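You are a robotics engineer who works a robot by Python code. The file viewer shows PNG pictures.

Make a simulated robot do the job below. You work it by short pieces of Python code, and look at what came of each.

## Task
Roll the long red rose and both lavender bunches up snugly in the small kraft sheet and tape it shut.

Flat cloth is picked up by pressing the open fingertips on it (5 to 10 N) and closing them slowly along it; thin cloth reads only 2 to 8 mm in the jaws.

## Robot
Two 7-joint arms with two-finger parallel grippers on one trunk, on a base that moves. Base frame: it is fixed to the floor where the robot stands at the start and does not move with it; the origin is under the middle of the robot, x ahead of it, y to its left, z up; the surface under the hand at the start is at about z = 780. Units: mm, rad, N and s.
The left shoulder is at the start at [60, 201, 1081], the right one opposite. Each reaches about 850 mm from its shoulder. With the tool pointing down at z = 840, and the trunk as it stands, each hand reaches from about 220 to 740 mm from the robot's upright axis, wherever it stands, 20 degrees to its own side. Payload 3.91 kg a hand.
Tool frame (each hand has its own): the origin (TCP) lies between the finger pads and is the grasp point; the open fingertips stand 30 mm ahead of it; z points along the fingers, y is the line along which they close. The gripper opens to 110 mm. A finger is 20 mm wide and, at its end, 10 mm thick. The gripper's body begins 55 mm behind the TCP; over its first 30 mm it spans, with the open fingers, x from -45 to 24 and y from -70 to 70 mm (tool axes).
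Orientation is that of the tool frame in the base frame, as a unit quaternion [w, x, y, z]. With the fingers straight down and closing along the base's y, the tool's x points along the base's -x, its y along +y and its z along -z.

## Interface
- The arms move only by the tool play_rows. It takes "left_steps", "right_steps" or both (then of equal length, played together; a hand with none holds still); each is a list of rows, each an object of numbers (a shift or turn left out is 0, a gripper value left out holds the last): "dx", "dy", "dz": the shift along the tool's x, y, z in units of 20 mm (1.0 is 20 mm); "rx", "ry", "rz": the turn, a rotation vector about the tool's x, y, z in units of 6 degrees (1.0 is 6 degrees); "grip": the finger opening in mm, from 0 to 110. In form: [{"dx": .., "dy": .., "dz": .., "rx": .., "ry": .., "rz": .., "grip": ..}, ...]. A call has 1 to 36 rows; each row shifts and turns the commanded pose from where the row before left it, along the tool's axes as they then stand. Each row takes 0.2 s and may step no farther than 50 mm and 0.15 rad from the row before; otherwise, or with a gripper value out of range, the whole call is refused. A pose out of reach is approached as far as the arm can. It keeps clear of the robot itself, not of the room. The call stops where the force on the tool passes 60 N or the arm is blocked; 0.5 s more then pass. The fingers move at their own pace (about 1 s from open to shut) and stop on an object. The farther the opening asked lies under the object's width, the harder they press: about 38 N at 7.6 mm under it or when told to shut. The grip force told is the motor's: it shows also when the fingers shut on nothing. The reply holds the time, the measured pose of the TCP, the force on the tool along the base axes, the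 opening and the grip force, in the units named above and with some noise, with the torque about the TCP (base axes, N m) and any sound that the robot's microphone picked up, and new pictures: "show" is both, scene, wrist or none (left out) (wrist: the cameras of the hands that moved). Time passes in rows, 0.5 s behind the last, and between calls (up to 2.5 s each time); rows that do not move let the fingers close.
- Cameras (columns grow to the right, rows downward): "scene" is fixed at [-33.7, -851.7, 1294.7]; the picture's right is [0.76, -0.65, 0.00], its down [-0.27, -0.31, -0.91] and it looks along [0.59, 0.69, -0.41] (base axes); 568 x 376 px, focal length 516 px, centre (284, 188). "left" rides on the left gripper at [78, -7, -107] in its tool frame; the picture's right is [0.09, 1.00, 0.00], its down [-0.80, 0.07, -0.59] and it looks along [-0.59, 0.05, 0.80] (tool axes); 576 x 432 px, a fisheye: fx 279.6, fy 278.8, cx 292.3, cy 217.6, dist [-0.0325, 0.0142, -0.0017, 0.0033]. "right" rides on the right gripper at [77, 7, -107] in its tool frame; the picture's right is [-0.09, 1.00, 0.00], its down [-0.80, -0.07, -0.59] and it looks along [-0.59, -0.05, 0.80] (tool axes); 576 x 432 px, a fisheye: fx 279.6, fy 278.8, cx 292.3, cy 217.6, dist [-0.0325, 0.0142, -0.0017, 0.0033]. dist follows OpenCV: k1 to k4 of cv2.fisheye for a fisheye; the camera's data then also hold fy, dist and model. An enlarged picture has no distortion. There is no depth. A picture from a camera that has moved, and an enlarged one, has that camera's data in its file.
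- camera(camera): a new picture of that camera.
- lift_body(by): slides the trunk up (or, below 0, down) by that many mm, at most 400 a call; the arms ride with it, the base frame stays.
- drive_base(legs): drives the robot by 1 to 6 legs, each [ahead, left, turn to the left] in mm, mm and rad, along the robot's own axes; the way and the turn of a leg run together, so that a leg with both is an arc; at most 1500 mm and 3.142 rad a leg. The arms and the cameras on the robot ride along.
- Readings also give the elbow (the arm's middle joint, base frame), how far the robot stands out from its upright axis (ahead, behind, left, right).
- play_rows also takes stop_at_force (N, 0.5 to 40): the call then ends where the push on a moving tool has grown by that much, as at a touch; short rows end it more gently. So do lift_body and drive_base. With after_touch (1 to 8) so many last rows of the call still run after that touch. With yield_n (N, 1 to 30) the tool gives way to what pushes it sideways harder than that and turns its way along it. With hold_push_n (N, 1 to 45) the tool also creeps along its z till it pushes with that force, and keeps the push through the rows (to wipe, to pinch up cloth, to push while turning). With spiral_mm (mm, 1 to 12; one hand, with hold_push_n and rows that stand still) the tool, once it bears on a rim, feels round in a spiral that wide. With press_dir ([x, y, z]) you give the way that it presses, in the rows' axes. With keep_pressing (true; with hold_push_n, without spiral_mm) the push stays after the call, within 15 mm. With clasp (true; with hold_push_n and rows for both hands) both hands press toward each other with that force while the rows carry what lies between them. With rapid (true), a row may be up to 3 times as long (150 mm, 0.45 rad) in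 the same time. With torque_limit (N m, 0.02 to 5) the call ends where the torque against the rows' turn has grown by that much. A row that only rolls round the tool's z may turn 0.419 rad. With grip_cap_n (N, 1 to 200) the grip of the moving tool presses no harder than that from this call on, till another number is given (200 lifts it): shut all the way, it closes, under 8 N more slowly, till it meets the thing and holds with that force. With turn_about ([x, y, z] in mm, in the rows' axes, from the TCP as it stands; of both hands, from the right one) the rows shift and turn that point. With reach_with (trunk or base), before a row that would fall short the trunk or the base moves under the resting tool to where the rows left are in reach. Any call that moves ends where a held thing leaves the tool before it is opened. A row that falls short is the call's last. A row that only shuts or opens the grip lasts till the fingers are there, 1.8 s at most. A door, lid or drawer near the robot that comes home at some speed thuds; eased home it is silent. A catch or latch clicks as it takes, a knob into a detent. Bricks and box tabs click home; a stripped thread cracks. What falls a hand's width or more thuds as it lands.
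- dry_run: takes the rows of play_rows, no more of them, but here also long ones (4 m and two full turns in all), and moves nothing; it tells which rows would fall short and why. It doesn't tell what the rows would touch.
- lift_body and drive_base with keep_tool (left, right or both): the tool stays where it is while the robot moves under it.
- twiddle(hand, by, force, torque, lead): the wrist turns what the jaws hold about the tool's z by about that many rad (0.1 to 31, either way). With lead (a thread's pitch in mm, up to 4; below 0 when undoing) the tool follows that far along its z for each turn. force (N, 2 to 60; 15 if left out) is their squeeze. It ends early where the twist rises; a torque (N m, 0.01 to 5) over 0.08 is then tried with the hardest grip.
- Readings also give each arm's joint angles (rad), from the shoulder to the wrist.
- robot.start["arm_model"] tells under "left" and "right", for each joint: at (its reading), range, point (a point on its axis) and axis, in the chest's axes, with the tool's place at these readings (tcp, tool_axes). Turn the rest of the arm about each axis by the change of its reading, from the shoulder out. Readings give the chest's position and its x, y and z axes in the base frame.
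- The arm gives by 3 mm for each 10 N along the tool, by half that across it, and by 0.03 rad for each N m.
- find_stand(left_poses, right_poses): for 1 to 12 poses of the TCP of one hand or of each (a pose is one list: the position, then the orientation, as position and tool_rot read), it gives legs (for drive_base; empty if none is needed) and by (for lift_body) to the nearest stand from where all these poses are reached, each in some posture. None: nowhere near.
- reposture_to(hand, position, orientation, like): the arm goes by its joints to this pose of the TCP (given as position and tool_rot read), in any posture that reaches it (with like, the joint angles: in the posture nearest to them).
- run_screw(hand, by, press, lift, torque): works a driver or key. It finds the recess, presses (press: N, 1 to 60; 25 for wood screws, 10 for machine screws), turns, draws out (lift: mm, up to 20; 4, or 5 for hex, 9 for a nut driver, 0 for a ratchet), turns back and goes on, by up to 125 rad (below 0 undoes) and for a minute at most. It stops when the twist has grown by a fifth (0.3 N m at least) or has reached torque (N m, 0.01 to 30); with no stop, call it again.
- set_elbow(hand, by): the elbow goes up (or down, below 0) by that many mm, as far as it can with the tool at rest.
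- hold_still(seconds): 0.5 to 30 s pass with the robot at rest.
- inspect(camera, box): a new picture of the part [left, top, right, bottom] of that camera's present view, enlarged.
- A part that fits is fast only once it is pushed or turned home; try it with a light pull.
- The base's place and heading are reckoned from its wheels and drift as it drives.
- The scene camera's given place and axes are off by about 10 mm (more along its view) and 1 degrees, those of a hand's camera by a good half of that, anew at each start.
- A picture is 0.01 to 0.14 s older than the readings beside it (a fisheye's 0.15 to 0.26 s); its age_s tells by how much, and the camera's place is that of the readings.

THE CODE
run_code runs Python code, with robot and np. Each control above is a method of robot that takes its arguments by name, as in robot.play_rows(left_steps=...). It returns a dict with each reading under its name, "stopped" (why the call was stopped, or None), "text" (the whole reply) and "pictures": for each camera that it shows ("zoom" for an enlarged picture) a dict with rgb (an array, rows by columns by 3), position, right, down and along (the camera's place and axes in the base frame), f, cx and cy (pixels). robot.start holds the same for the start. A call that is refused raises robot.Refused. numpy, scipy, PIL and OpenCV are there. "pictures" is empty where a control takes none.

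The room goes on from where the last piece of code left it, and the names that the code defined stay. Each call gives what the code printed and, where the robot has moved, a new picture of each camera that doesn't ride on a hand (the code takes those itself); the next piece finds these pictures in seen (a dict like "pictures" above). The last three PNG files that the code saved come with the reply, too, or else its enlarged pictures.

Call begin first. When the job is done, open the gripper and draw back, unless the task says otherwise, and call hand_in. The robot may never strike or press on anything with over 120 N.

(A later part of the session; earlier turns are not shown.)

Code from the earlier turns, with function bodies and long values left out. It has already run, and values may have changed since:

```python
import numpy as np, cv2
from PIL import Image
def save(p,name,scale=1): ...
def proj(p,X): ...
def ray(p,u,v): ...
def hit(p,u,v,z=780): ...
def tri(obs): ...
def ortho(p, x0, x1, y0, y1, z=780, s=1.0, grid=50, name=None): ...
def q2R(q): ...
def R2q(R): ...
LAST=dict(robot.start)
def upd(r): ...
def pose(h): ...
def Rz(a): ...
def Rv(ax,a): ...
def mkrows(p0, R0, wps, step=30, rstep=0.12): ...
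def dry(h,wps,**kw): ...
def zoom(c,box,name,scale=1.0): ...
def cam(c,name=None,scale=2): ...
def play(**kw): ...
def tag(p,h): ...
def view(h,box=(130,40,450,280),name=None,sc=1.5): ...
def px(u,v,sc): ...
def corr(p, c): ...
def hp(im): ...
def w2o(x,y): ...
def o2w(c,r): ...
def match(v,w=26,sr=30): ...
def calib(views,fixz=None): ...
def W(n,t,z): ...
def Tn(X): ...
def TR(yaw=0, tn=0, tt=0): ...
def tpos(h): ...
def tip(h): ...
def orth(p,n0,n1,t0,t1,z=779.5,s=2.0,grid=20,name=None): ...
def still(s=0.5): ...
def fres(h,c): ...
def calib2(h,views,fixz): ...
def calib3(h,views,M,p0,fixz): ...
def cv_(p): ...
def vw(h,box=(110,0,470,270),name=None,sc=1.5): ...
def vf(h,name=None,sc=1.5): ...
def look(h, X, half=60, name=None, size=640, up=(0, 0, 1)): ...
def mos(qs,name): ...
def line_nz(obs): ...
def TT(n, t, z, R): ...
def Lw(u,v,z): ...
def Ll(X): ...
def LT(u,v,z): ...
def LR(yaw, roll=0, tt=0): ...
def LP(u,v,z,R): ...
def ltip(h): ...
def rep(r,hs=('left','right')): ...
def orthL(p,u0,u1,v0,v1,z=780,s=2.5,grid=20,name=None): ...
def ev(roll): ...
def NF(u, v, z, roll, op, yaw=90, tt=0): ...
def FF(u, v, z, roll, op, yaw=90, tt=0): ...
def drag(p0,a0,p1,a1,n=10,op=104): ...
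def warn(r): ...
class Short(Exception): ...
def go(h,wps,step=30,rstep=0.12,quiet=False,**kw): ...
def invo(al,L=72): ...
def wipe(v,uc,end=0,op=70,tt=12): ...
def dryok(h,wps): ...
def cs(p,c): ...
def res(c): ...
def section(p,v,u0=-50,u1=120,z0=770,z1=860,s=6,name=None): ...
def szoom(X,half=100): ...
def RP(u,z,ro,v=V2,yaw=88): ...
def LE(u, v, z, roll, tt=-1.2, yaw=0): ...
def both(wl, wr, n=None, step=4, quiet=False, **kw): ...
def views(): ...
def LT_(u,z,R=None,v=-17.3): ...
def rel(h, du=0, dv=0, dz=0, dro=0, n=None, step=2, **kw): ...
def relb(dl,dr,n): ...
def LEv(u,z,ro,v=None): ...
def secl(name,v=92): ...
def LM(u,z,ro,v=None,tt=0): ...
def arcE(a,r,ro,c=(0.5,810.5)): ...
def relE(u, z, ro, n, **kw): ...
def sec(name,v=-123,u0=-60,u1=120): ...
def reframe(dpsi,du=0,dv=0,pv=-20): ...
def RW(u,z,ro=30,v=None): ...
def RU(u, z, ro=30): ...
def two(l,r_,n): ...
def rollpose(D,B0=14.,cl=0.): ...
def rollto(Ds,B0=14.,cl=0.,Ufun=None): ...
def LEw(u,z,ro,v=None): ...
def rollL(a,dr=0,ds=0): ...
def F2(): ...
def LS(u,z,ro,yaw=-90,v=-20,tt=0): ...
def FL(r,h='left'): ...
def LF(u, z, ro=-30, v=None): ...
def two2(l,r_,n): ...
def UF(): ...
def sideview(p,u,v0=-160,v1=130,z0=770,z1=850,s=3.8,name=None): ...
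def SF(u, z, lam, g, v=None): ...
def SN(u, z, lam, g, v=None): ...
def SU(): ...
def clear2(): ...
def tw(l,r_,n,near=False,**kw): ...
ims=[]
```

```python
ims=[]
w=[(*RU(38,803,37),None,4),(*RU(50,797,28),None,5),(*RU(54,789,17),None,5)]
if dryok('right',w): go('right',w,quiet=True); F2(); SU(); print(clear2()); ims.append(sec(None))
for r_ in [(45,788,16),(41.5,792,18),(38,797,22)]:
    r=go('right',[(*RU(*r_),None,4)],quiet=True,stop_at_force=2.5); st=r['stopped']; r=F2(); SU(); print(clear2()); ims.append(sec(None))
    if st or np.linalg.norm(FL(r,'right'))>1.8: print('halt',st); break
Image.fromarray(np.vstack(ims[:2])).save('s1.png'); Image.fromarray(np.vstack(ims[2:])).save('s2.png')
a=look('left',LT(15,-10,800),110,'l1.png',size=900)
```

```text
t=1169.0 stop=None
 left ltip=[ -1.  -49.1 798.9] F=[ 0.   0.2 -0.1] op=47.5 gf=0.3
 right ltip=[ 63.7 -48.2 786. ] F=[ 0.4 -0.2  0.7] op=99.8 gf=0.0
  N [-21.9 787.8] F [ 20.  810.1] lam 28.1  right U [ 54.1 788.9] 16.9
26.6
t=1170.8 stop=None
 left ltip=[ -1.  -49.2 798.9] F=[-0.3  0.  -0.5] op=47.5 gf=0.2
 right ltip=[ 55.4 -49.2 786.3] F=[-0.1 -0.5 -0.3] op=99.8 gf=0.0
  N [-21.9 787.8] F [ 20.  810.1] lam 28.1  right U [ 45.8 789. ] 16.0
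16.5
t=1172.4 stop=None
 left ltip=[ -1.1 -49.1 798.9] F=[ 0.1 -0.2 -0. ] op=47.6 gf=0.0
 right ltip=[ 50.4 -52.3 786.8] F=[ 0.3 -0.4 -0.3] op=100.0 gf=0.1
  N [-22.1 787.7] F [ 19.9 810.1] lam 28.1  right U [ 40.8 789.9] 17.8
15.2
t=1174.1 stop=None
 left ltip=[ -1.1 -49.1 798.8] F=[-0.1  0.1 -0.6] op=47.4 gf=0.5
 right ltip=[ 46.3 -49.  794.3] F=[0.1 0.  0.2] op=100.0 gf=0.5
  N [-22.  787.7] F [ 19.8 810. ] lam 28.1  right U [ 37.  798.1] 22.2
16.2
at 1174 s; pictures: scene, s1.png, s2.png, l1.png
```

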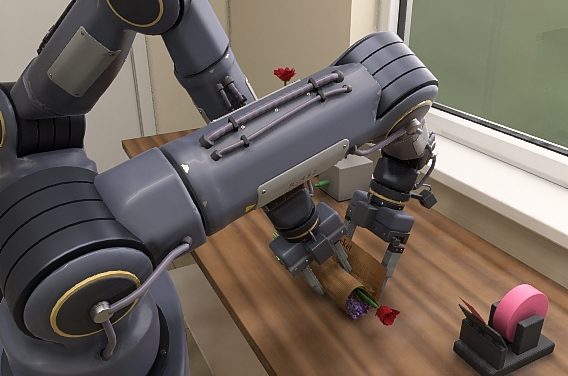

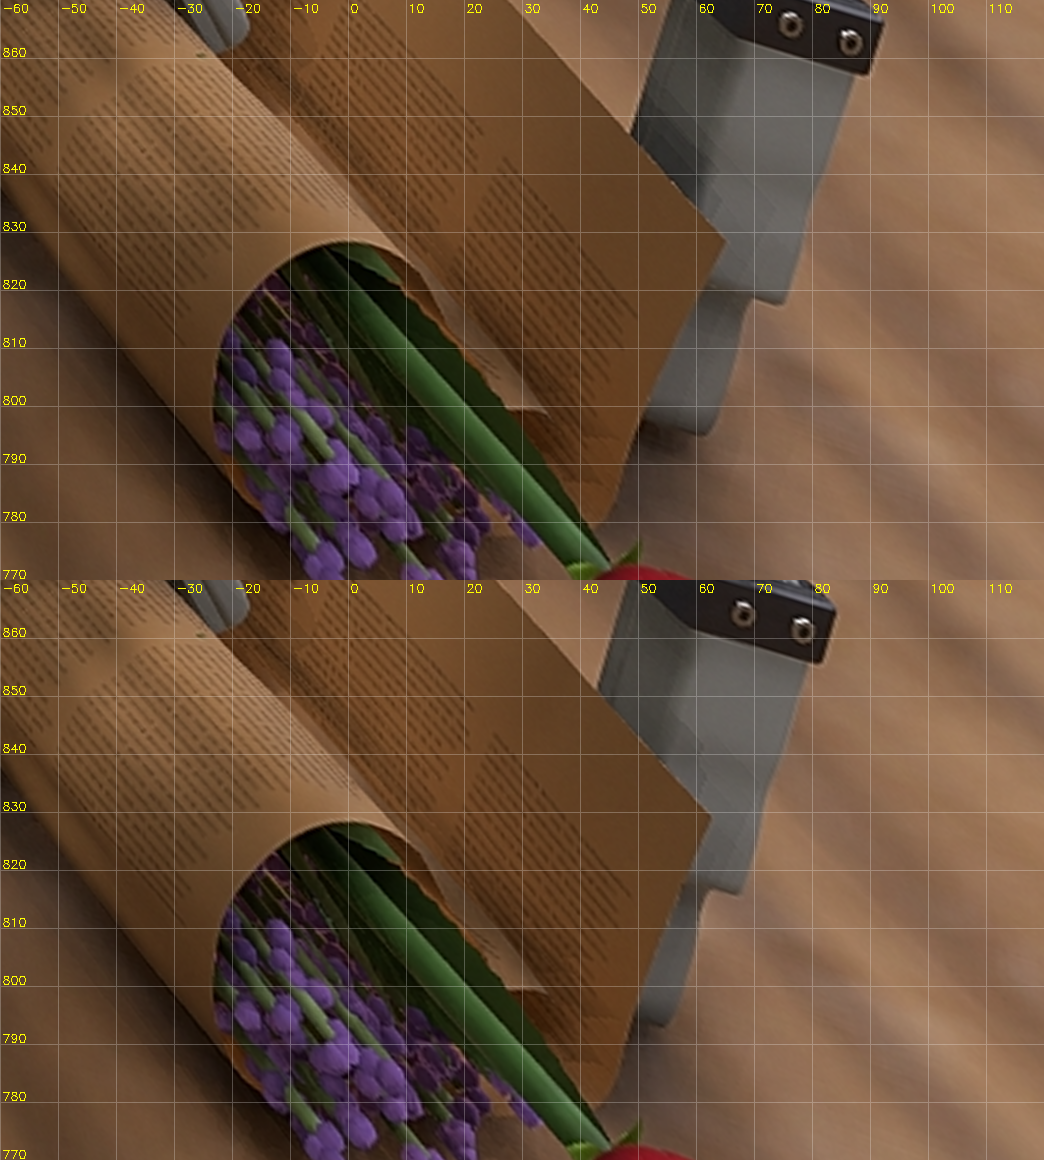

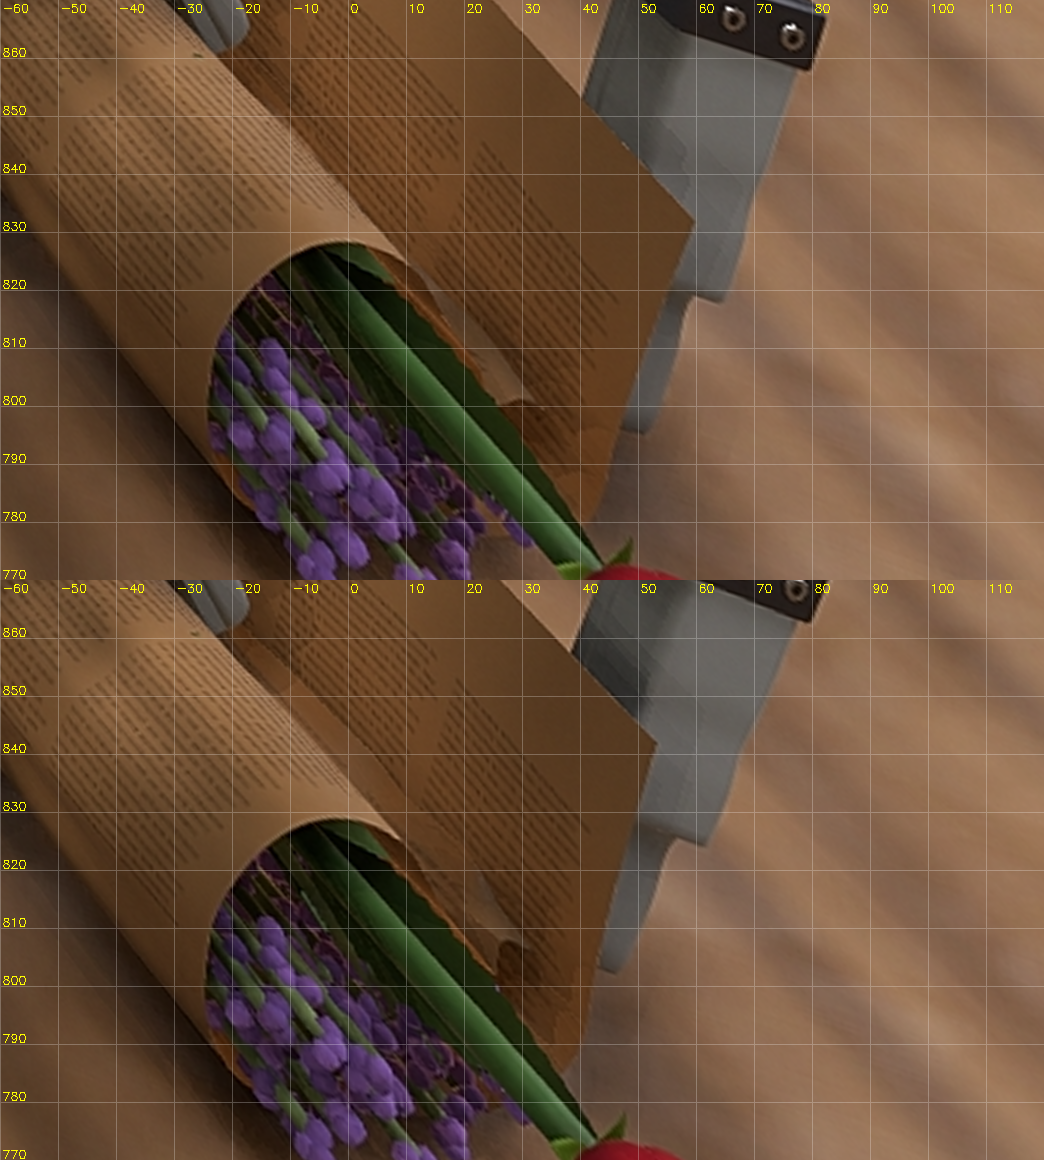

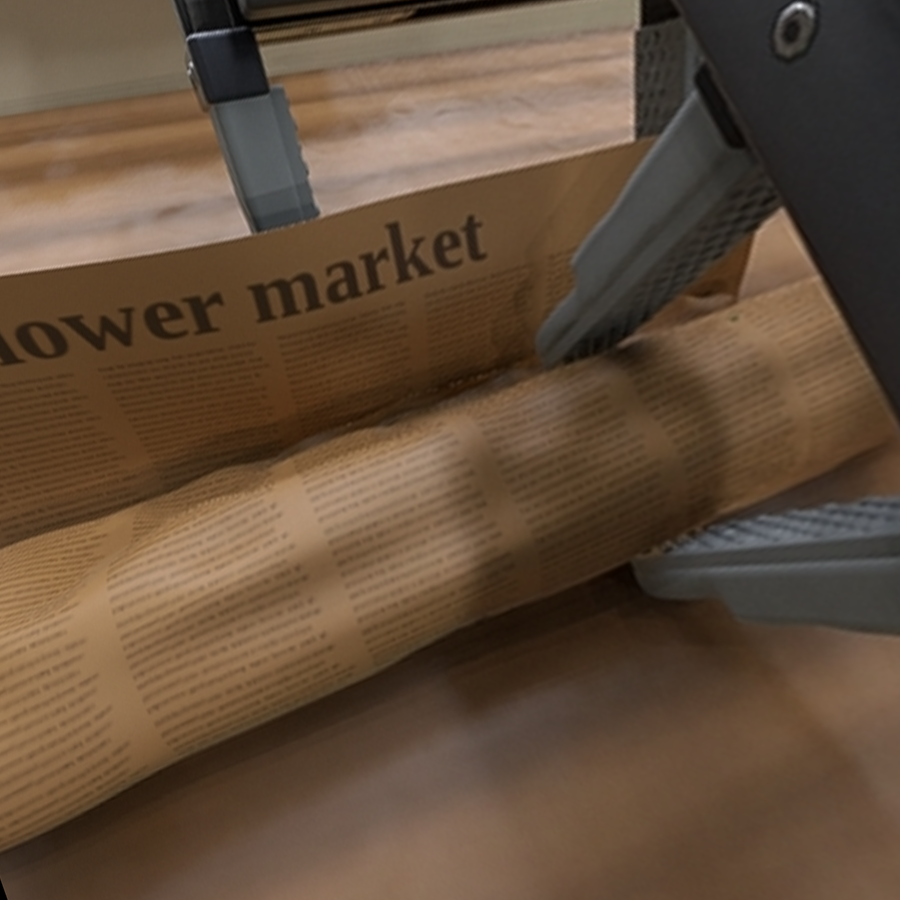

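```python
ims=[]
for r_ in [(34,803,25),(30,807,28),(26,810,31)]:
    r=go('right',[(*RU(*r_),None,4)],quiet=True,stop_at_force=2.5); st=r['stopped']; r=F2(); SU(); print(clear2()); ims.append(sec(None))
    if st or np.linalg.norm(FL(r,'right'))>1.8: print('halt',st); break
Image.fromarray(np.vstack(ims[-2:])).save('s1.png')
a=look('left',LT(15,-10,810),110,'l1.png',size=900)
b=look('right',LT(30,-40,800),120,'r1.png',size=800)
```

```text
t=1175.9 stop=None
 left ltip=[ -1.  -49.1 798.8] F=[-0.1 -0.1  0.2] op=47.4 gf=0.1
 right ltip=[ 44.5 -49.9 798.3] F=[0.3 0.  0. ] op=100.0 gf=0.0
  N [-21.9 787.7] F [ 19.9 810. ] lam 28.1  right U [ 35.5 802.5] 25.2
17.9
t=1177.8 stop=None
 left ltip=[ -1.1 -49.1 798.8] F=[-0.5 -0.3 -0.6] op=47.4 gf=0.0
 right ltip=[ 39.2 -49.5 802.4] F=[0.1 0.1 0.3] op=100.0 gf=0.1
  N [-22.  787.7] F [ 19.8 810. ] lam 28.1  right U [ 30.3 807.1] 27.7
14.8
t=1179.3 stop=None
 left ltip=[ -1.  -49.  798.8] F=[-0.3 -0.2 -0.3] op=47.7 gf=0.2
 right ltip=[ 32.8 -50.1 805. ] F=[ 0.4  0.2 -0.1] op=100.0 gf=0.2
  N [-22.  787.6] F [ 20.  810.1] lam 28.1  right U [ 24.3 810.1] 31.3
13.7
at 1180 s; pictures: scene, s1.png, l1.png, r1.png
```

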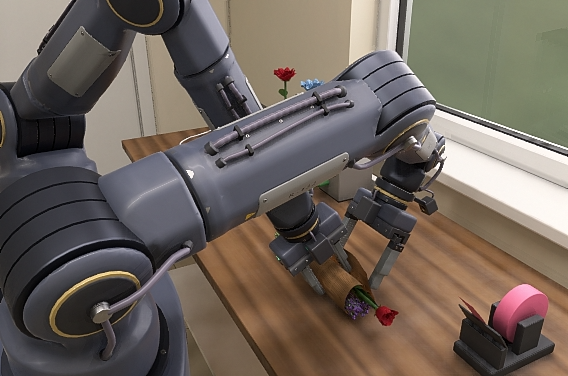

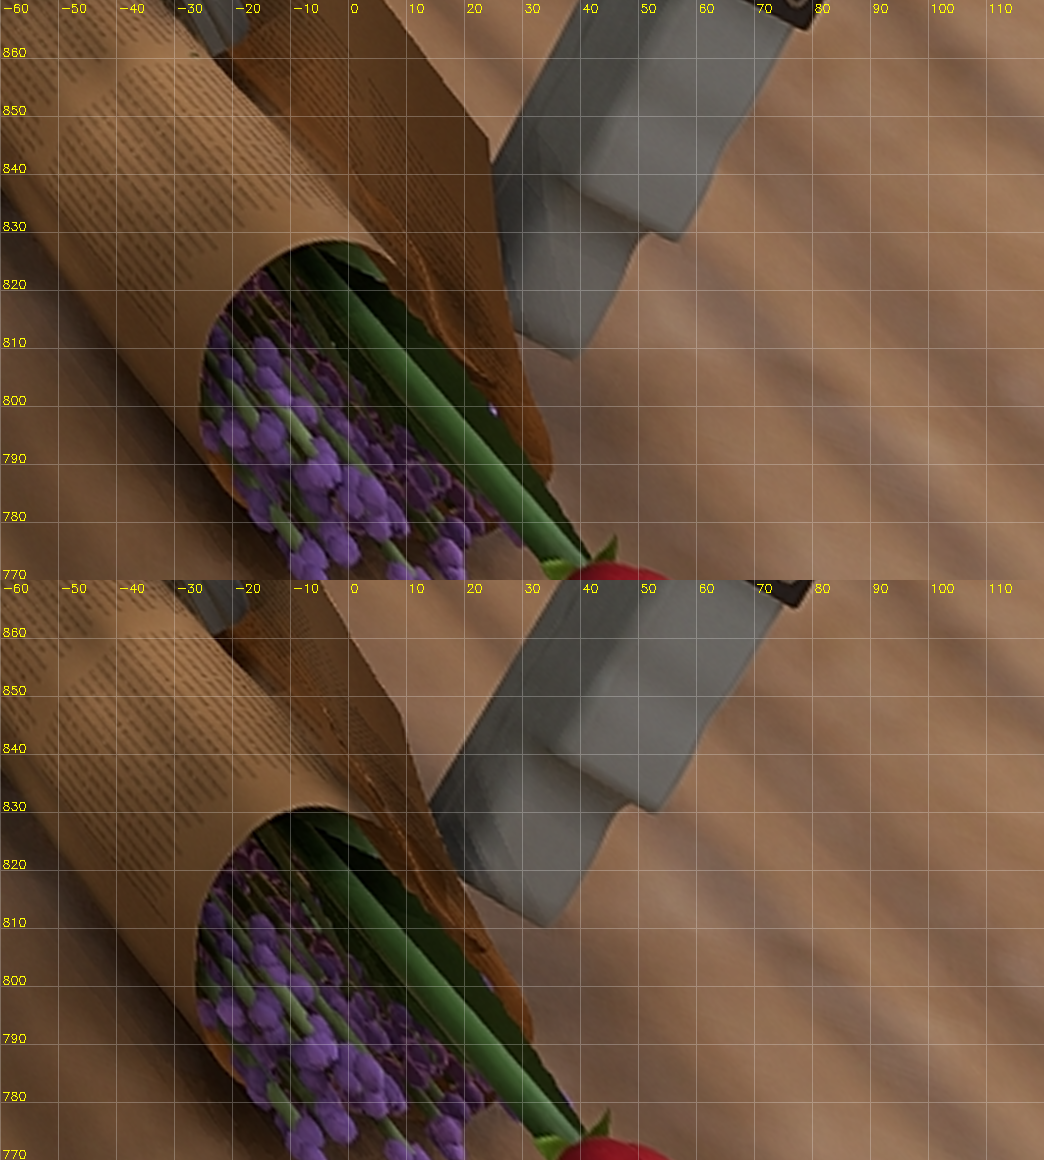

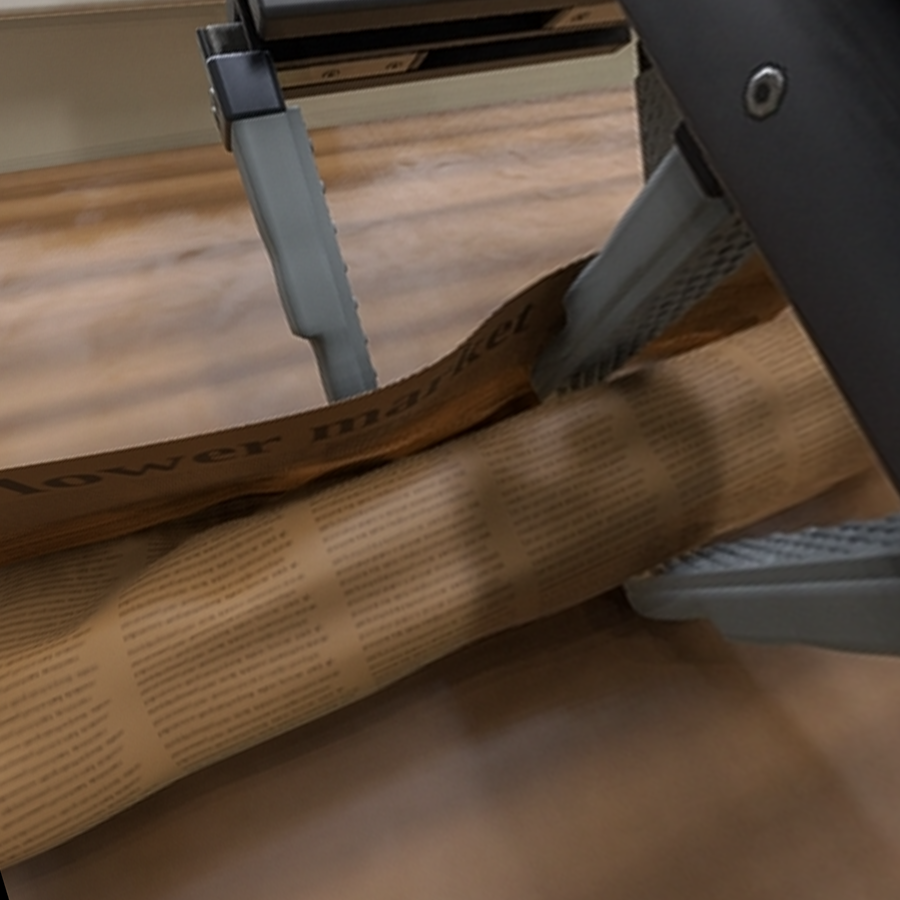

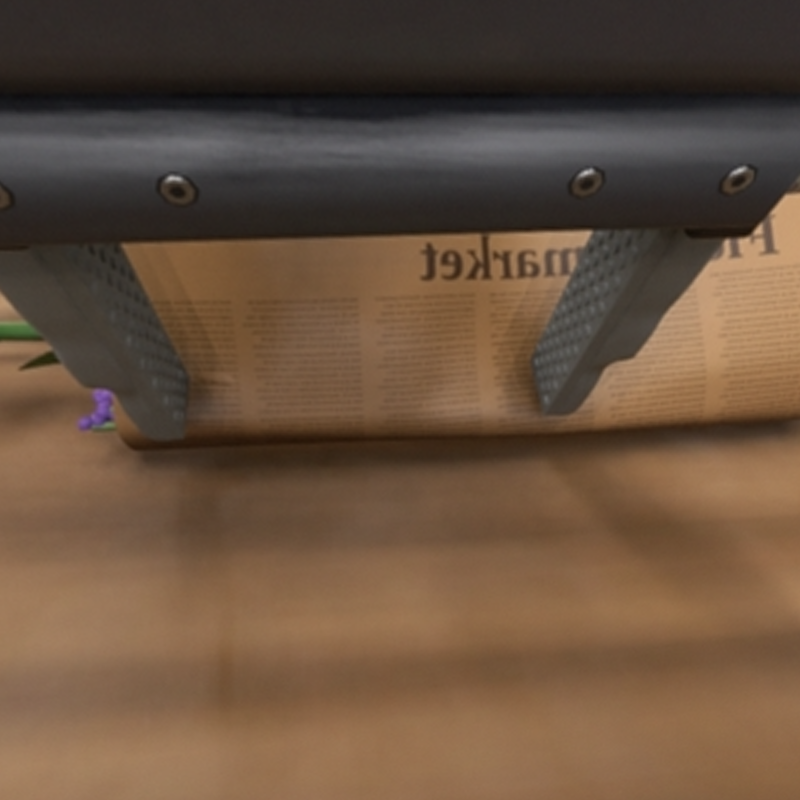

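```python
ims=[]
for l,r_ in [((-22.5,788,30,52),(23,810.5,35)),((-23.5,794,36,52),(22,810.5,38)),((-22.5,799,43,50),(21,811,38))]:
    tw(l,r_,4,near=True); r=F2(); SU(); print(clear2()); ims.append(sec(None))
    if np.linalg.norm(FL(r,'right'))>2 or np.linalg.norm(FL(r))>2: print('halt'); break
Image.fromarray(np.vstack(ims[-2:])).save('s1.png')
a=look('left',LT(10,-10,815),110,'l1.png',size=900)
```

```text
t=1181.6 stop=None
 left ltip=[ -1.6 -51.9 800.9] F=[ 0.   0.5 -0.3] op=51.9 gf=0.3
 right ltip=[ 32.  -50.  804.3] F=[ 0.5 -0.6 -0.2] op=100.0 gf=0.1
  N [-24.1 788. ] F [ 20.9 813.8] lam 29.9  right U [ 23.8 810. ] 34.8
23.8
t=1183.3 stop=None
 left ltip=[ -1.1 -49.2 809. ] F=[-0.8  0.1 -0.5] op=51.9 gf=0.1
 right ltip=[ 29.9 -50.  804.9] F=[ 0.6  0.1 -0.2] op=100.0 gf=0.0
  N [-22.2 793.9] F [ 19.9 824.2] lam 35.7  right U [ 22.1 811.1] 38.2
40.6
t=1185.9 stop=None
 left ltip=[ -3.6 -50.4 816.8] F=[-0.4 -0.1 -0. ] op=49.8 gf=0.1
 right ltip=[ 30.  -51.4 805.6] F=[0.5 0.2 0. ] op=100.0 gf=0.1
  N [-21.7 799.7] F [ 14.5 833.9] lam 43.3  right U [ 22.1 811.8] 38.2
47.6
at 1186 s; pictures: scene, s1.png, l1.png
```

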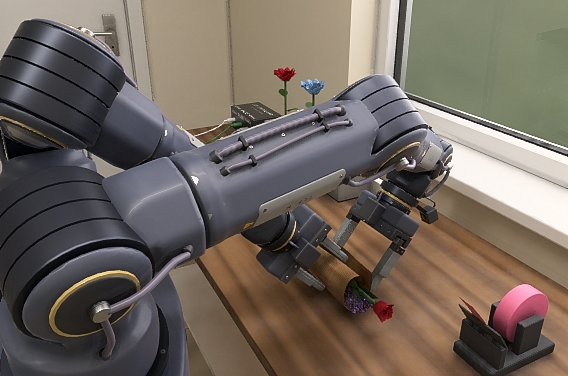

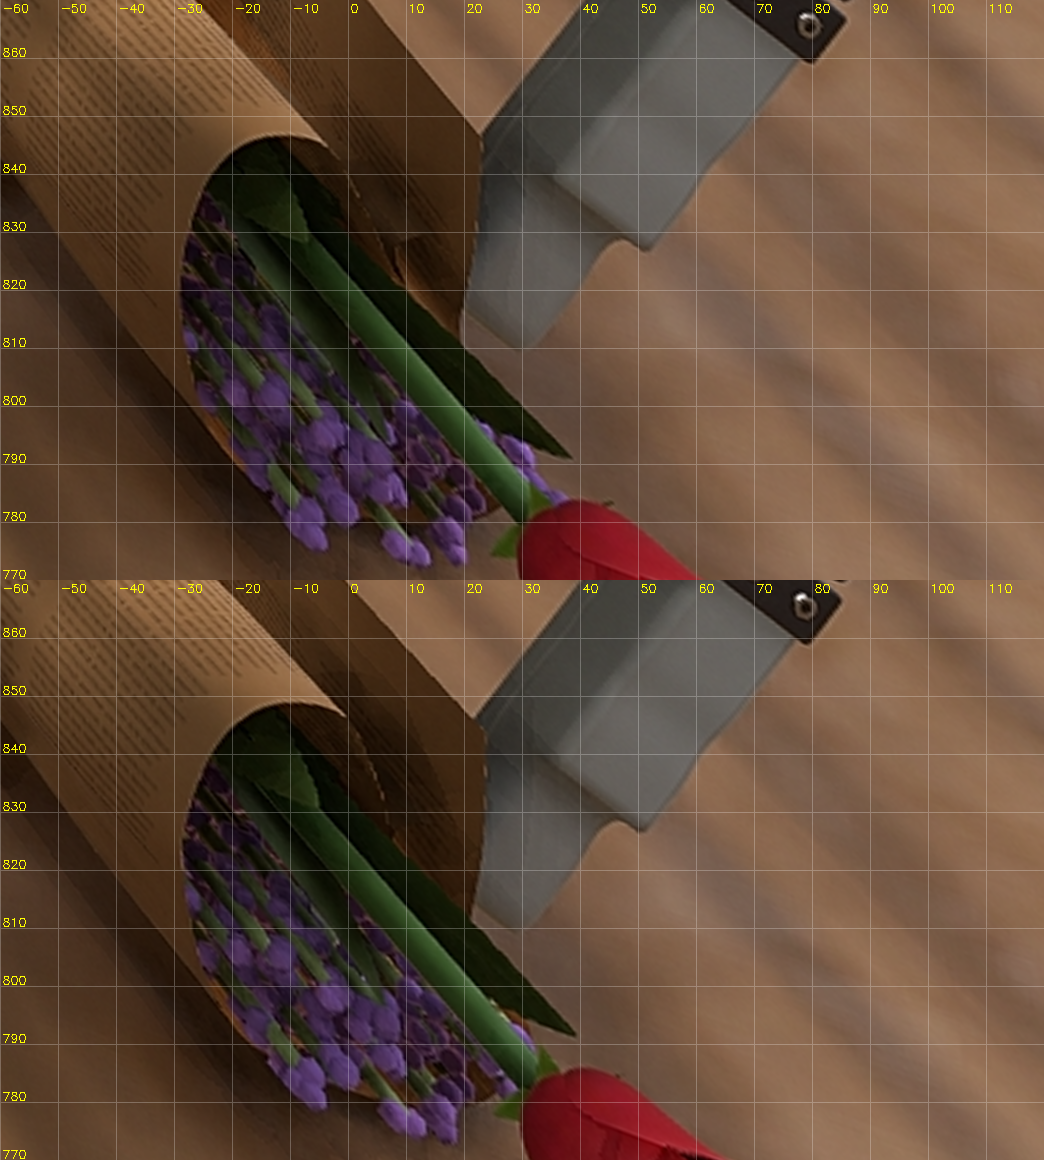

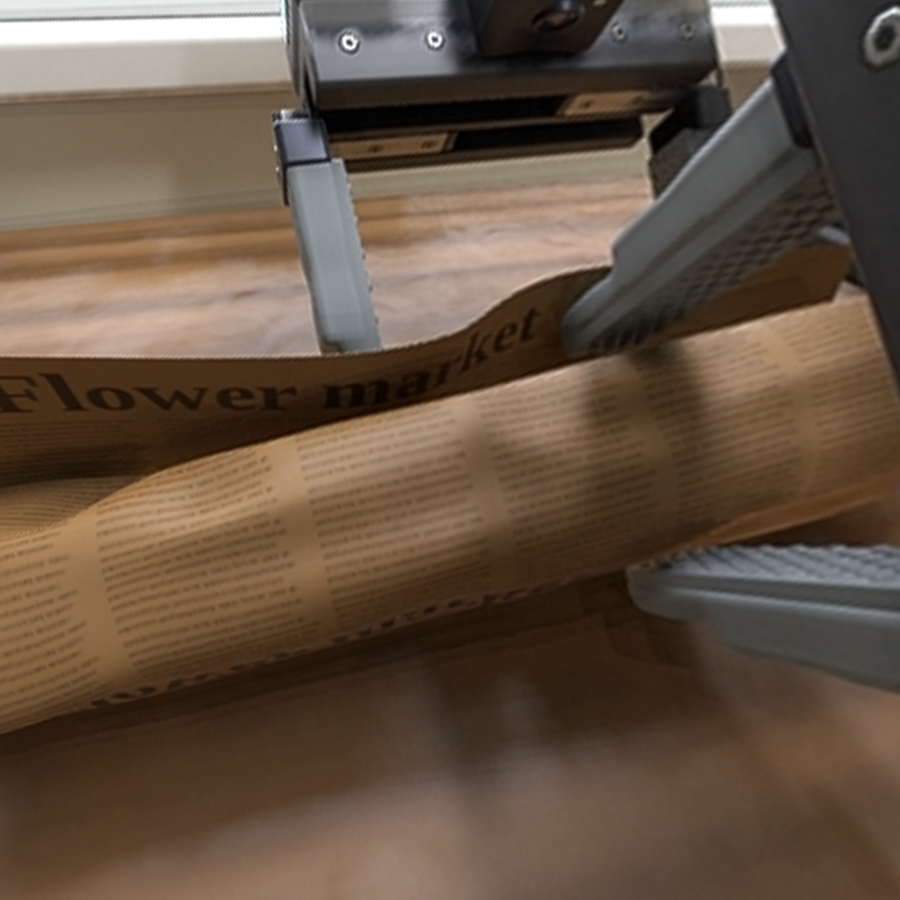

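```python
c=look('scene',LT(10,-50,825),130,'s2.png',size=900)
b=look('right',LT(15,-50,810),140,'r1.png',size=900)
p=cam('left'); Image.fromarray(cv2.resize(p['rgb'],None,fx=1.8,fy=1.8,interpolation=cv2.INTER_CUBIC)).save('l2.png')
```

```text
at 1186 s; pictures: s2.png, r1.png, l2.png
```

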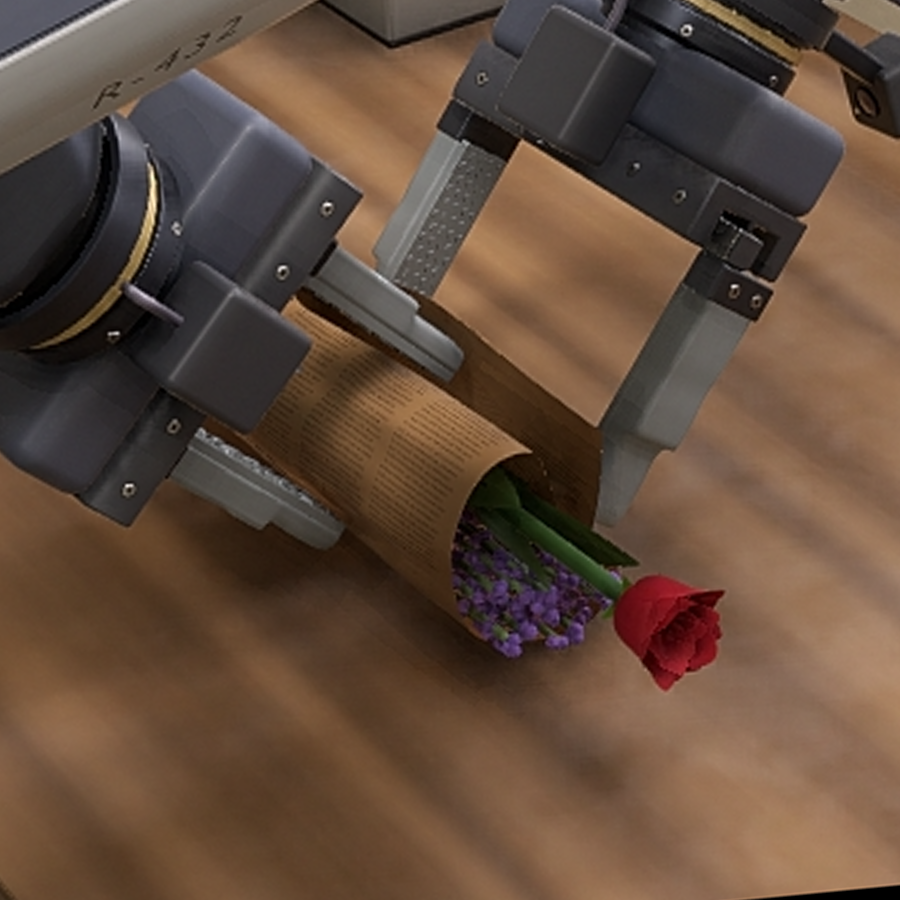

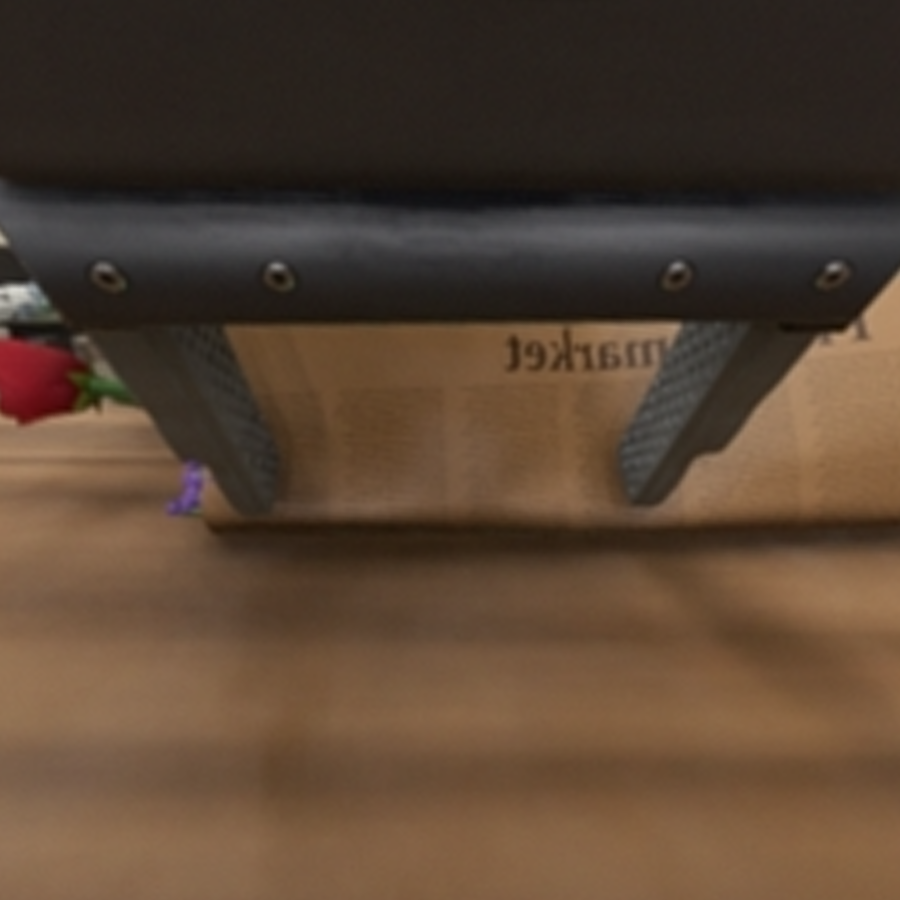

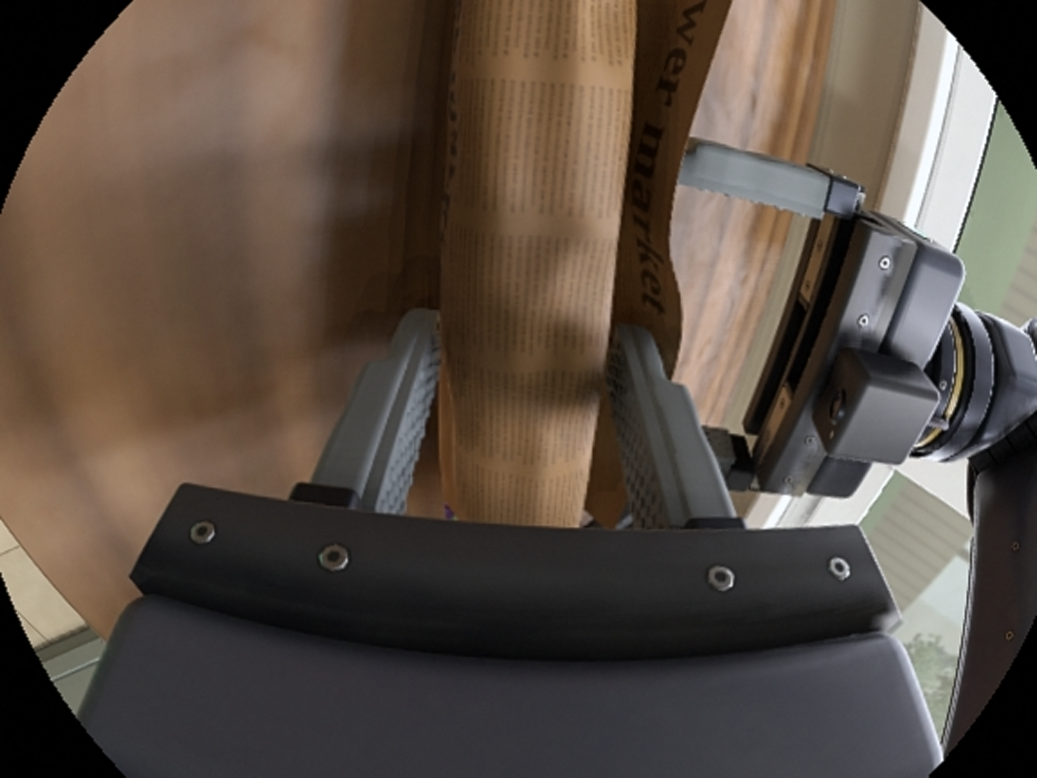

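```python
ims=[]
for l,r_ in [((-23,794,36,50),(24,810.5,38)),((-22.5,788,31,50),(26,810,37)),((-22.5,786,27,48),(27,809,36))]:
    tw(l,r_,5,near=True); r=F2(); SU(); print(clear2()); ims.append(sec(None))
    if np.linalg.norm(FL(r,'right'))>2 or np.linalg.norm(FL(r))>2: print('halt'); break
Image.fromarray(np.vstack(ims[-2:])).save('s1.png')
a=look('left',LT(10,-10,815),110,'l1.png',size=900)
```

```text
t=1188.1 stop=None
 left ltip=[ -4.5 -49.1 807.2] F=[-0.3 -0.3 -0.1] op=49.8 gf=0.9
 right ltip=[ 29.4 -49.1 802.8] F=[ 0.2 -0.  -0. ] op=100.0 gf=0.0
  N [-24.6 792.5] F [ 15.6 821.9] lam 36.2  right U [ 21.5 808.9] 37.8
42.4
t=1190.3 stop=None
 left ltip=[ -1.  -50.7 801.7] F=[-0.1 -0.1  0. ] op=49.7 gf=0.7
 right ltip=[ 34.5 -50.4 805.2] F=[-0.2 -0.2  0.4] op=100.0 gf=0.0
  N [-22.3 789. ] F [ 20.4 814.5] lam 30.8  right U [ 26.5 811.2] 37.1
31.0
t=1192.3 stop=None
 left ltip=[  0.  -49.8 797.4] F=[-0.5  0.2 -0.1] op=47.8 gf=0.6
 right ltip=[ 35.8 -48.8 802.8] F=[0.4 0.3 0.2] op=100.0 gf=0.0
  N [-21.3 786.6] F [ 21.3 808.3] lam 26.9  right U [ 27.7 808.7] 36.0
21.6
at 1192 s; pictures: scene, s1.png, l1.png
```

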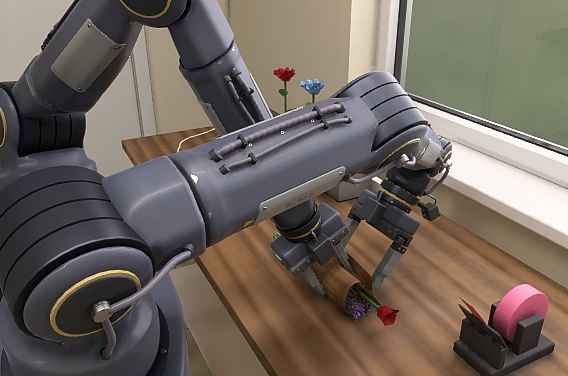

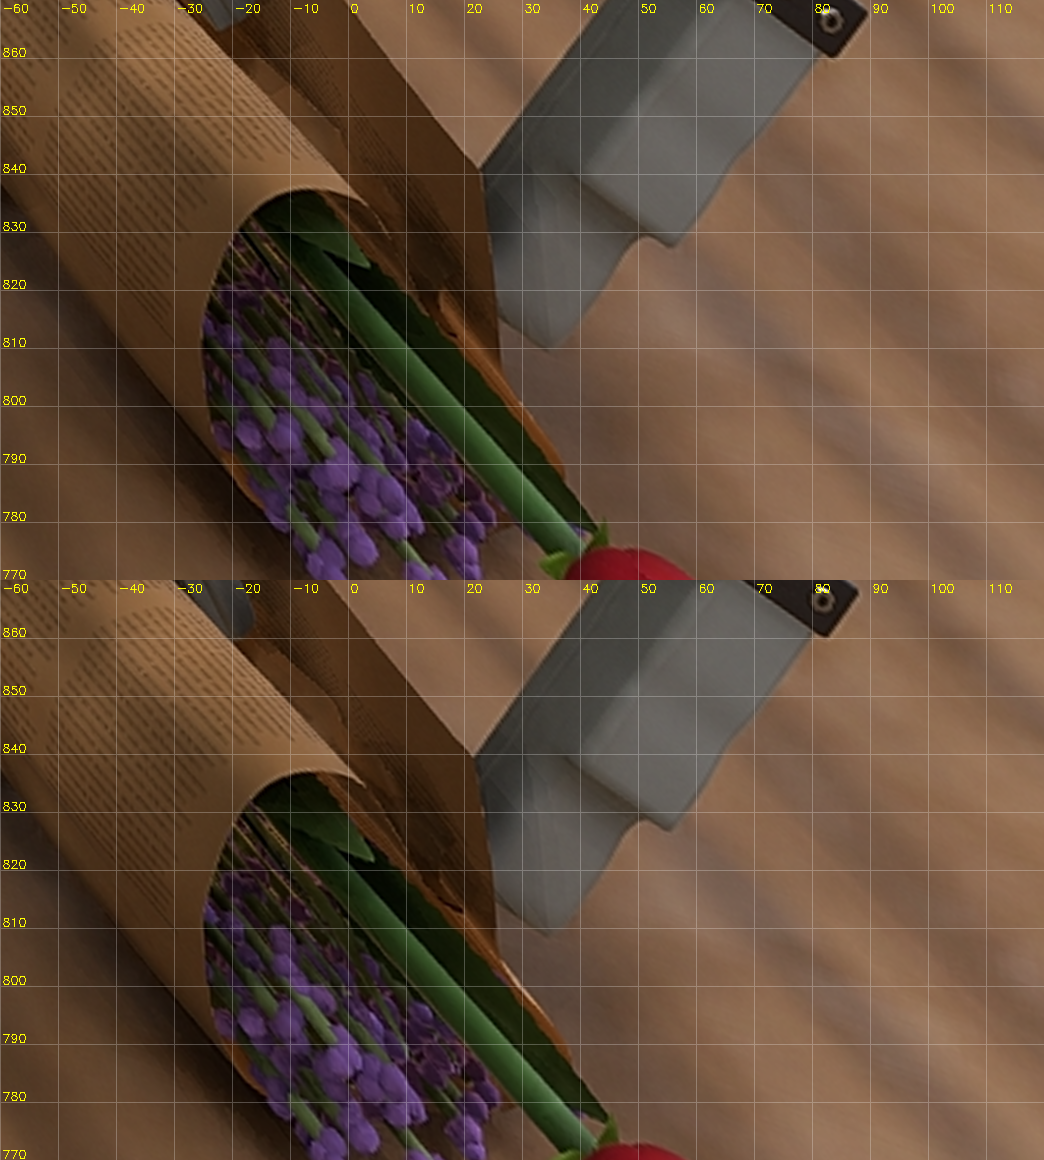

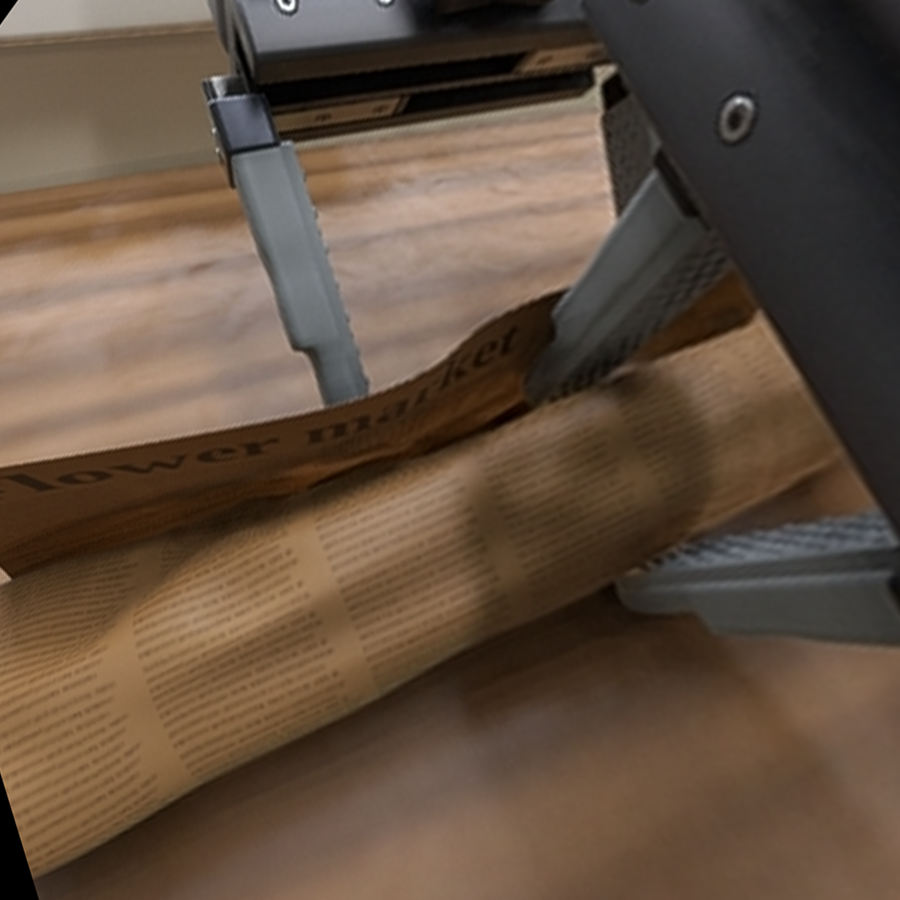

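```python
ims=[]
w=[(*RU(37,803,32),None,4),(*RU(48,796,26),None,5),(*RU(56,789,17),None,5)]
if dryok('right',w): go('right',w,quiet=True); F2(); SU(); print(clear2()); ims.append(sec('s1.png'))
a=look('left',LT(10,-10,810),110,'l1.png',size=900)
```

```text
t=1196.1 stop=None
 left ltip=[  0.  -49.8 797.3] F=[-0.2 -0.5 -0.1] op=47.8 gf=0.3
 right ltip=[ 66.1 -51.9 785. ] F=[ 0.1  0.1 -0.2] op=100.0 gf=0.1
  N [-21.3 786.5] F [ 21.3 808.2] lam 26.9  right U [ 56.5 787.9] 16.9
25.6
at 1196 s; pictures: scene, s1.png, l1.png
```

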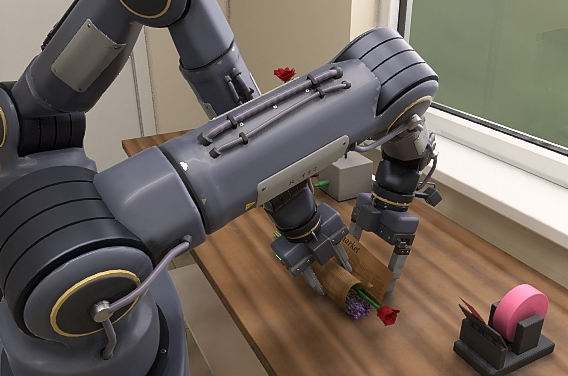

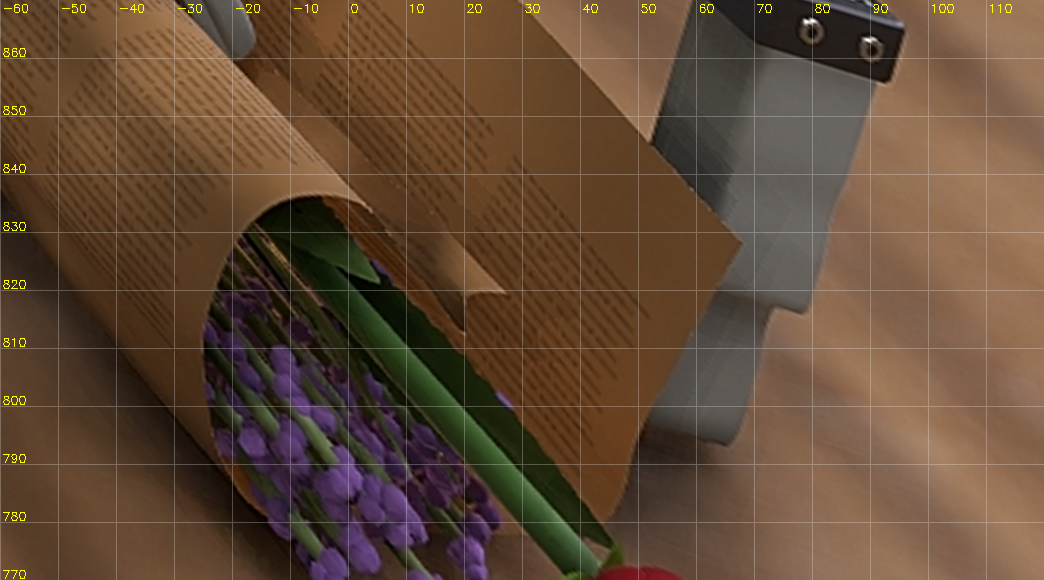

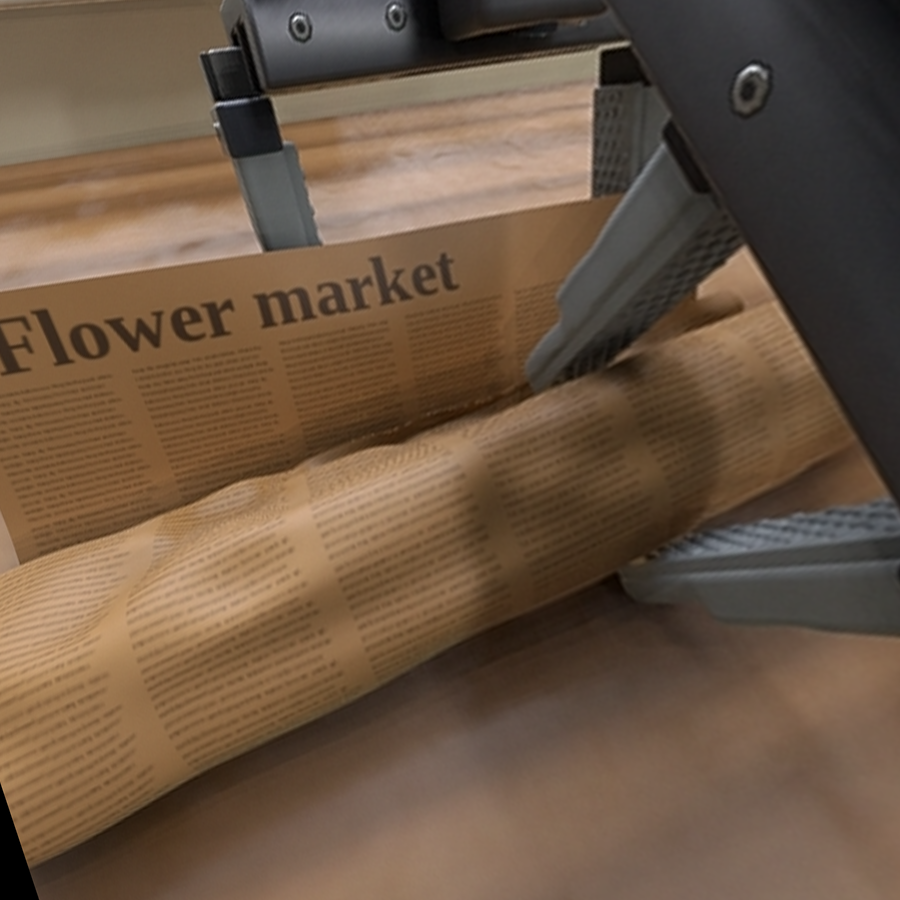

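```python
def grip(h,g,n=4,**kw): return play(**{h+'_steps':[dict(grip=float(g))]+[dict()]*(n-1)},**kw)
ims=[]
grip('left',58,grip_cap_n=8)
go('left',[(*SN(-24,787.5,27,58),2),(*SN(-24.5,789,43,58),6)],quiet=True); F2(); SU(); ims.append(sec(None))
p_,R_,_=SN(-24,789,43,51); go('left',[(p_,R_,None,2)],quiet=True); grip('left',51); F2(); SU(); ims.append(sec(None))
for l in [(-23.5,788,35,51),(-22.5,786,27,51)]:
    r=go('left',[(*SN(*l),4)],quiet=True,stop_at_force=2); r=F2(); SU(); ims.append(sec(None))
Image.fromarray(np.vstack(ims[:2])).save('s1.png'); Image.fromarray(np.vstack(ims[2:])).save('s2.png')
a=look('left',LT(10,-10,810),110,'l1.png',size=900)
```

```text
t=1200.2 stop=None
 left ltip=[ -3.4 -51.2 808.7] F=[0.  0.2 0.6] op=57.7 gf=0.1
 right ltip=[ 66.  -52.  784.9] F=[0.3 0.3 0.2] op=100.0 gf=0.1
  N [-24.6 789.2] F [ 17.8 828.3] lam 42.7  right U [ 56.4 787.8] 16.9
t=1202.7 stop=None
 left ltip=[ -6.5 -50.7 805.8] F=[0.1 0.3 0.3] op=51.5 gf=0.0
 right ltip=[ 66. -52. 785.] F=[ 0.2 -0.1  0.1] op=100.0 gf=0.0
  N [-25.3 788.1] F [ 12.2 823.4] lam 43.3  right U [ 56.4 787.9] 16.9
t=1204.5 stop=None
 left ltip=[ -1.5 -48.9 802.3] F=[ 0.   0.  -0.2] op=51.5 gf=0.0
 right ltip=[ 66.1 -51.9 785. ] F=[ 0.2 -0.1  0.1] op=100.0 gf=0.0
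  N [-22.6 787.6] F [ 19.6 817.1] lam 35.0  right U [ 56.5 787.9] 16.9
t=1206.3 stop=None
 left ltip=[ -0.5 -50.1 797.6] F=[-0.4 -0.2 -0.1] op=51.5 gf=0.1
 right ltip=[ 66.1 -51.9 785. ] F=[ 0.1 -0.  -0.1] op=100.0 gf=0.0
  N [-23.3 785.8] F [ 22.4 809.5] lam 27.3  right U [ 56.5 787.9] 16.9
at 1206 s; pictures: scene, s1.png, s2.png, l1.png
```

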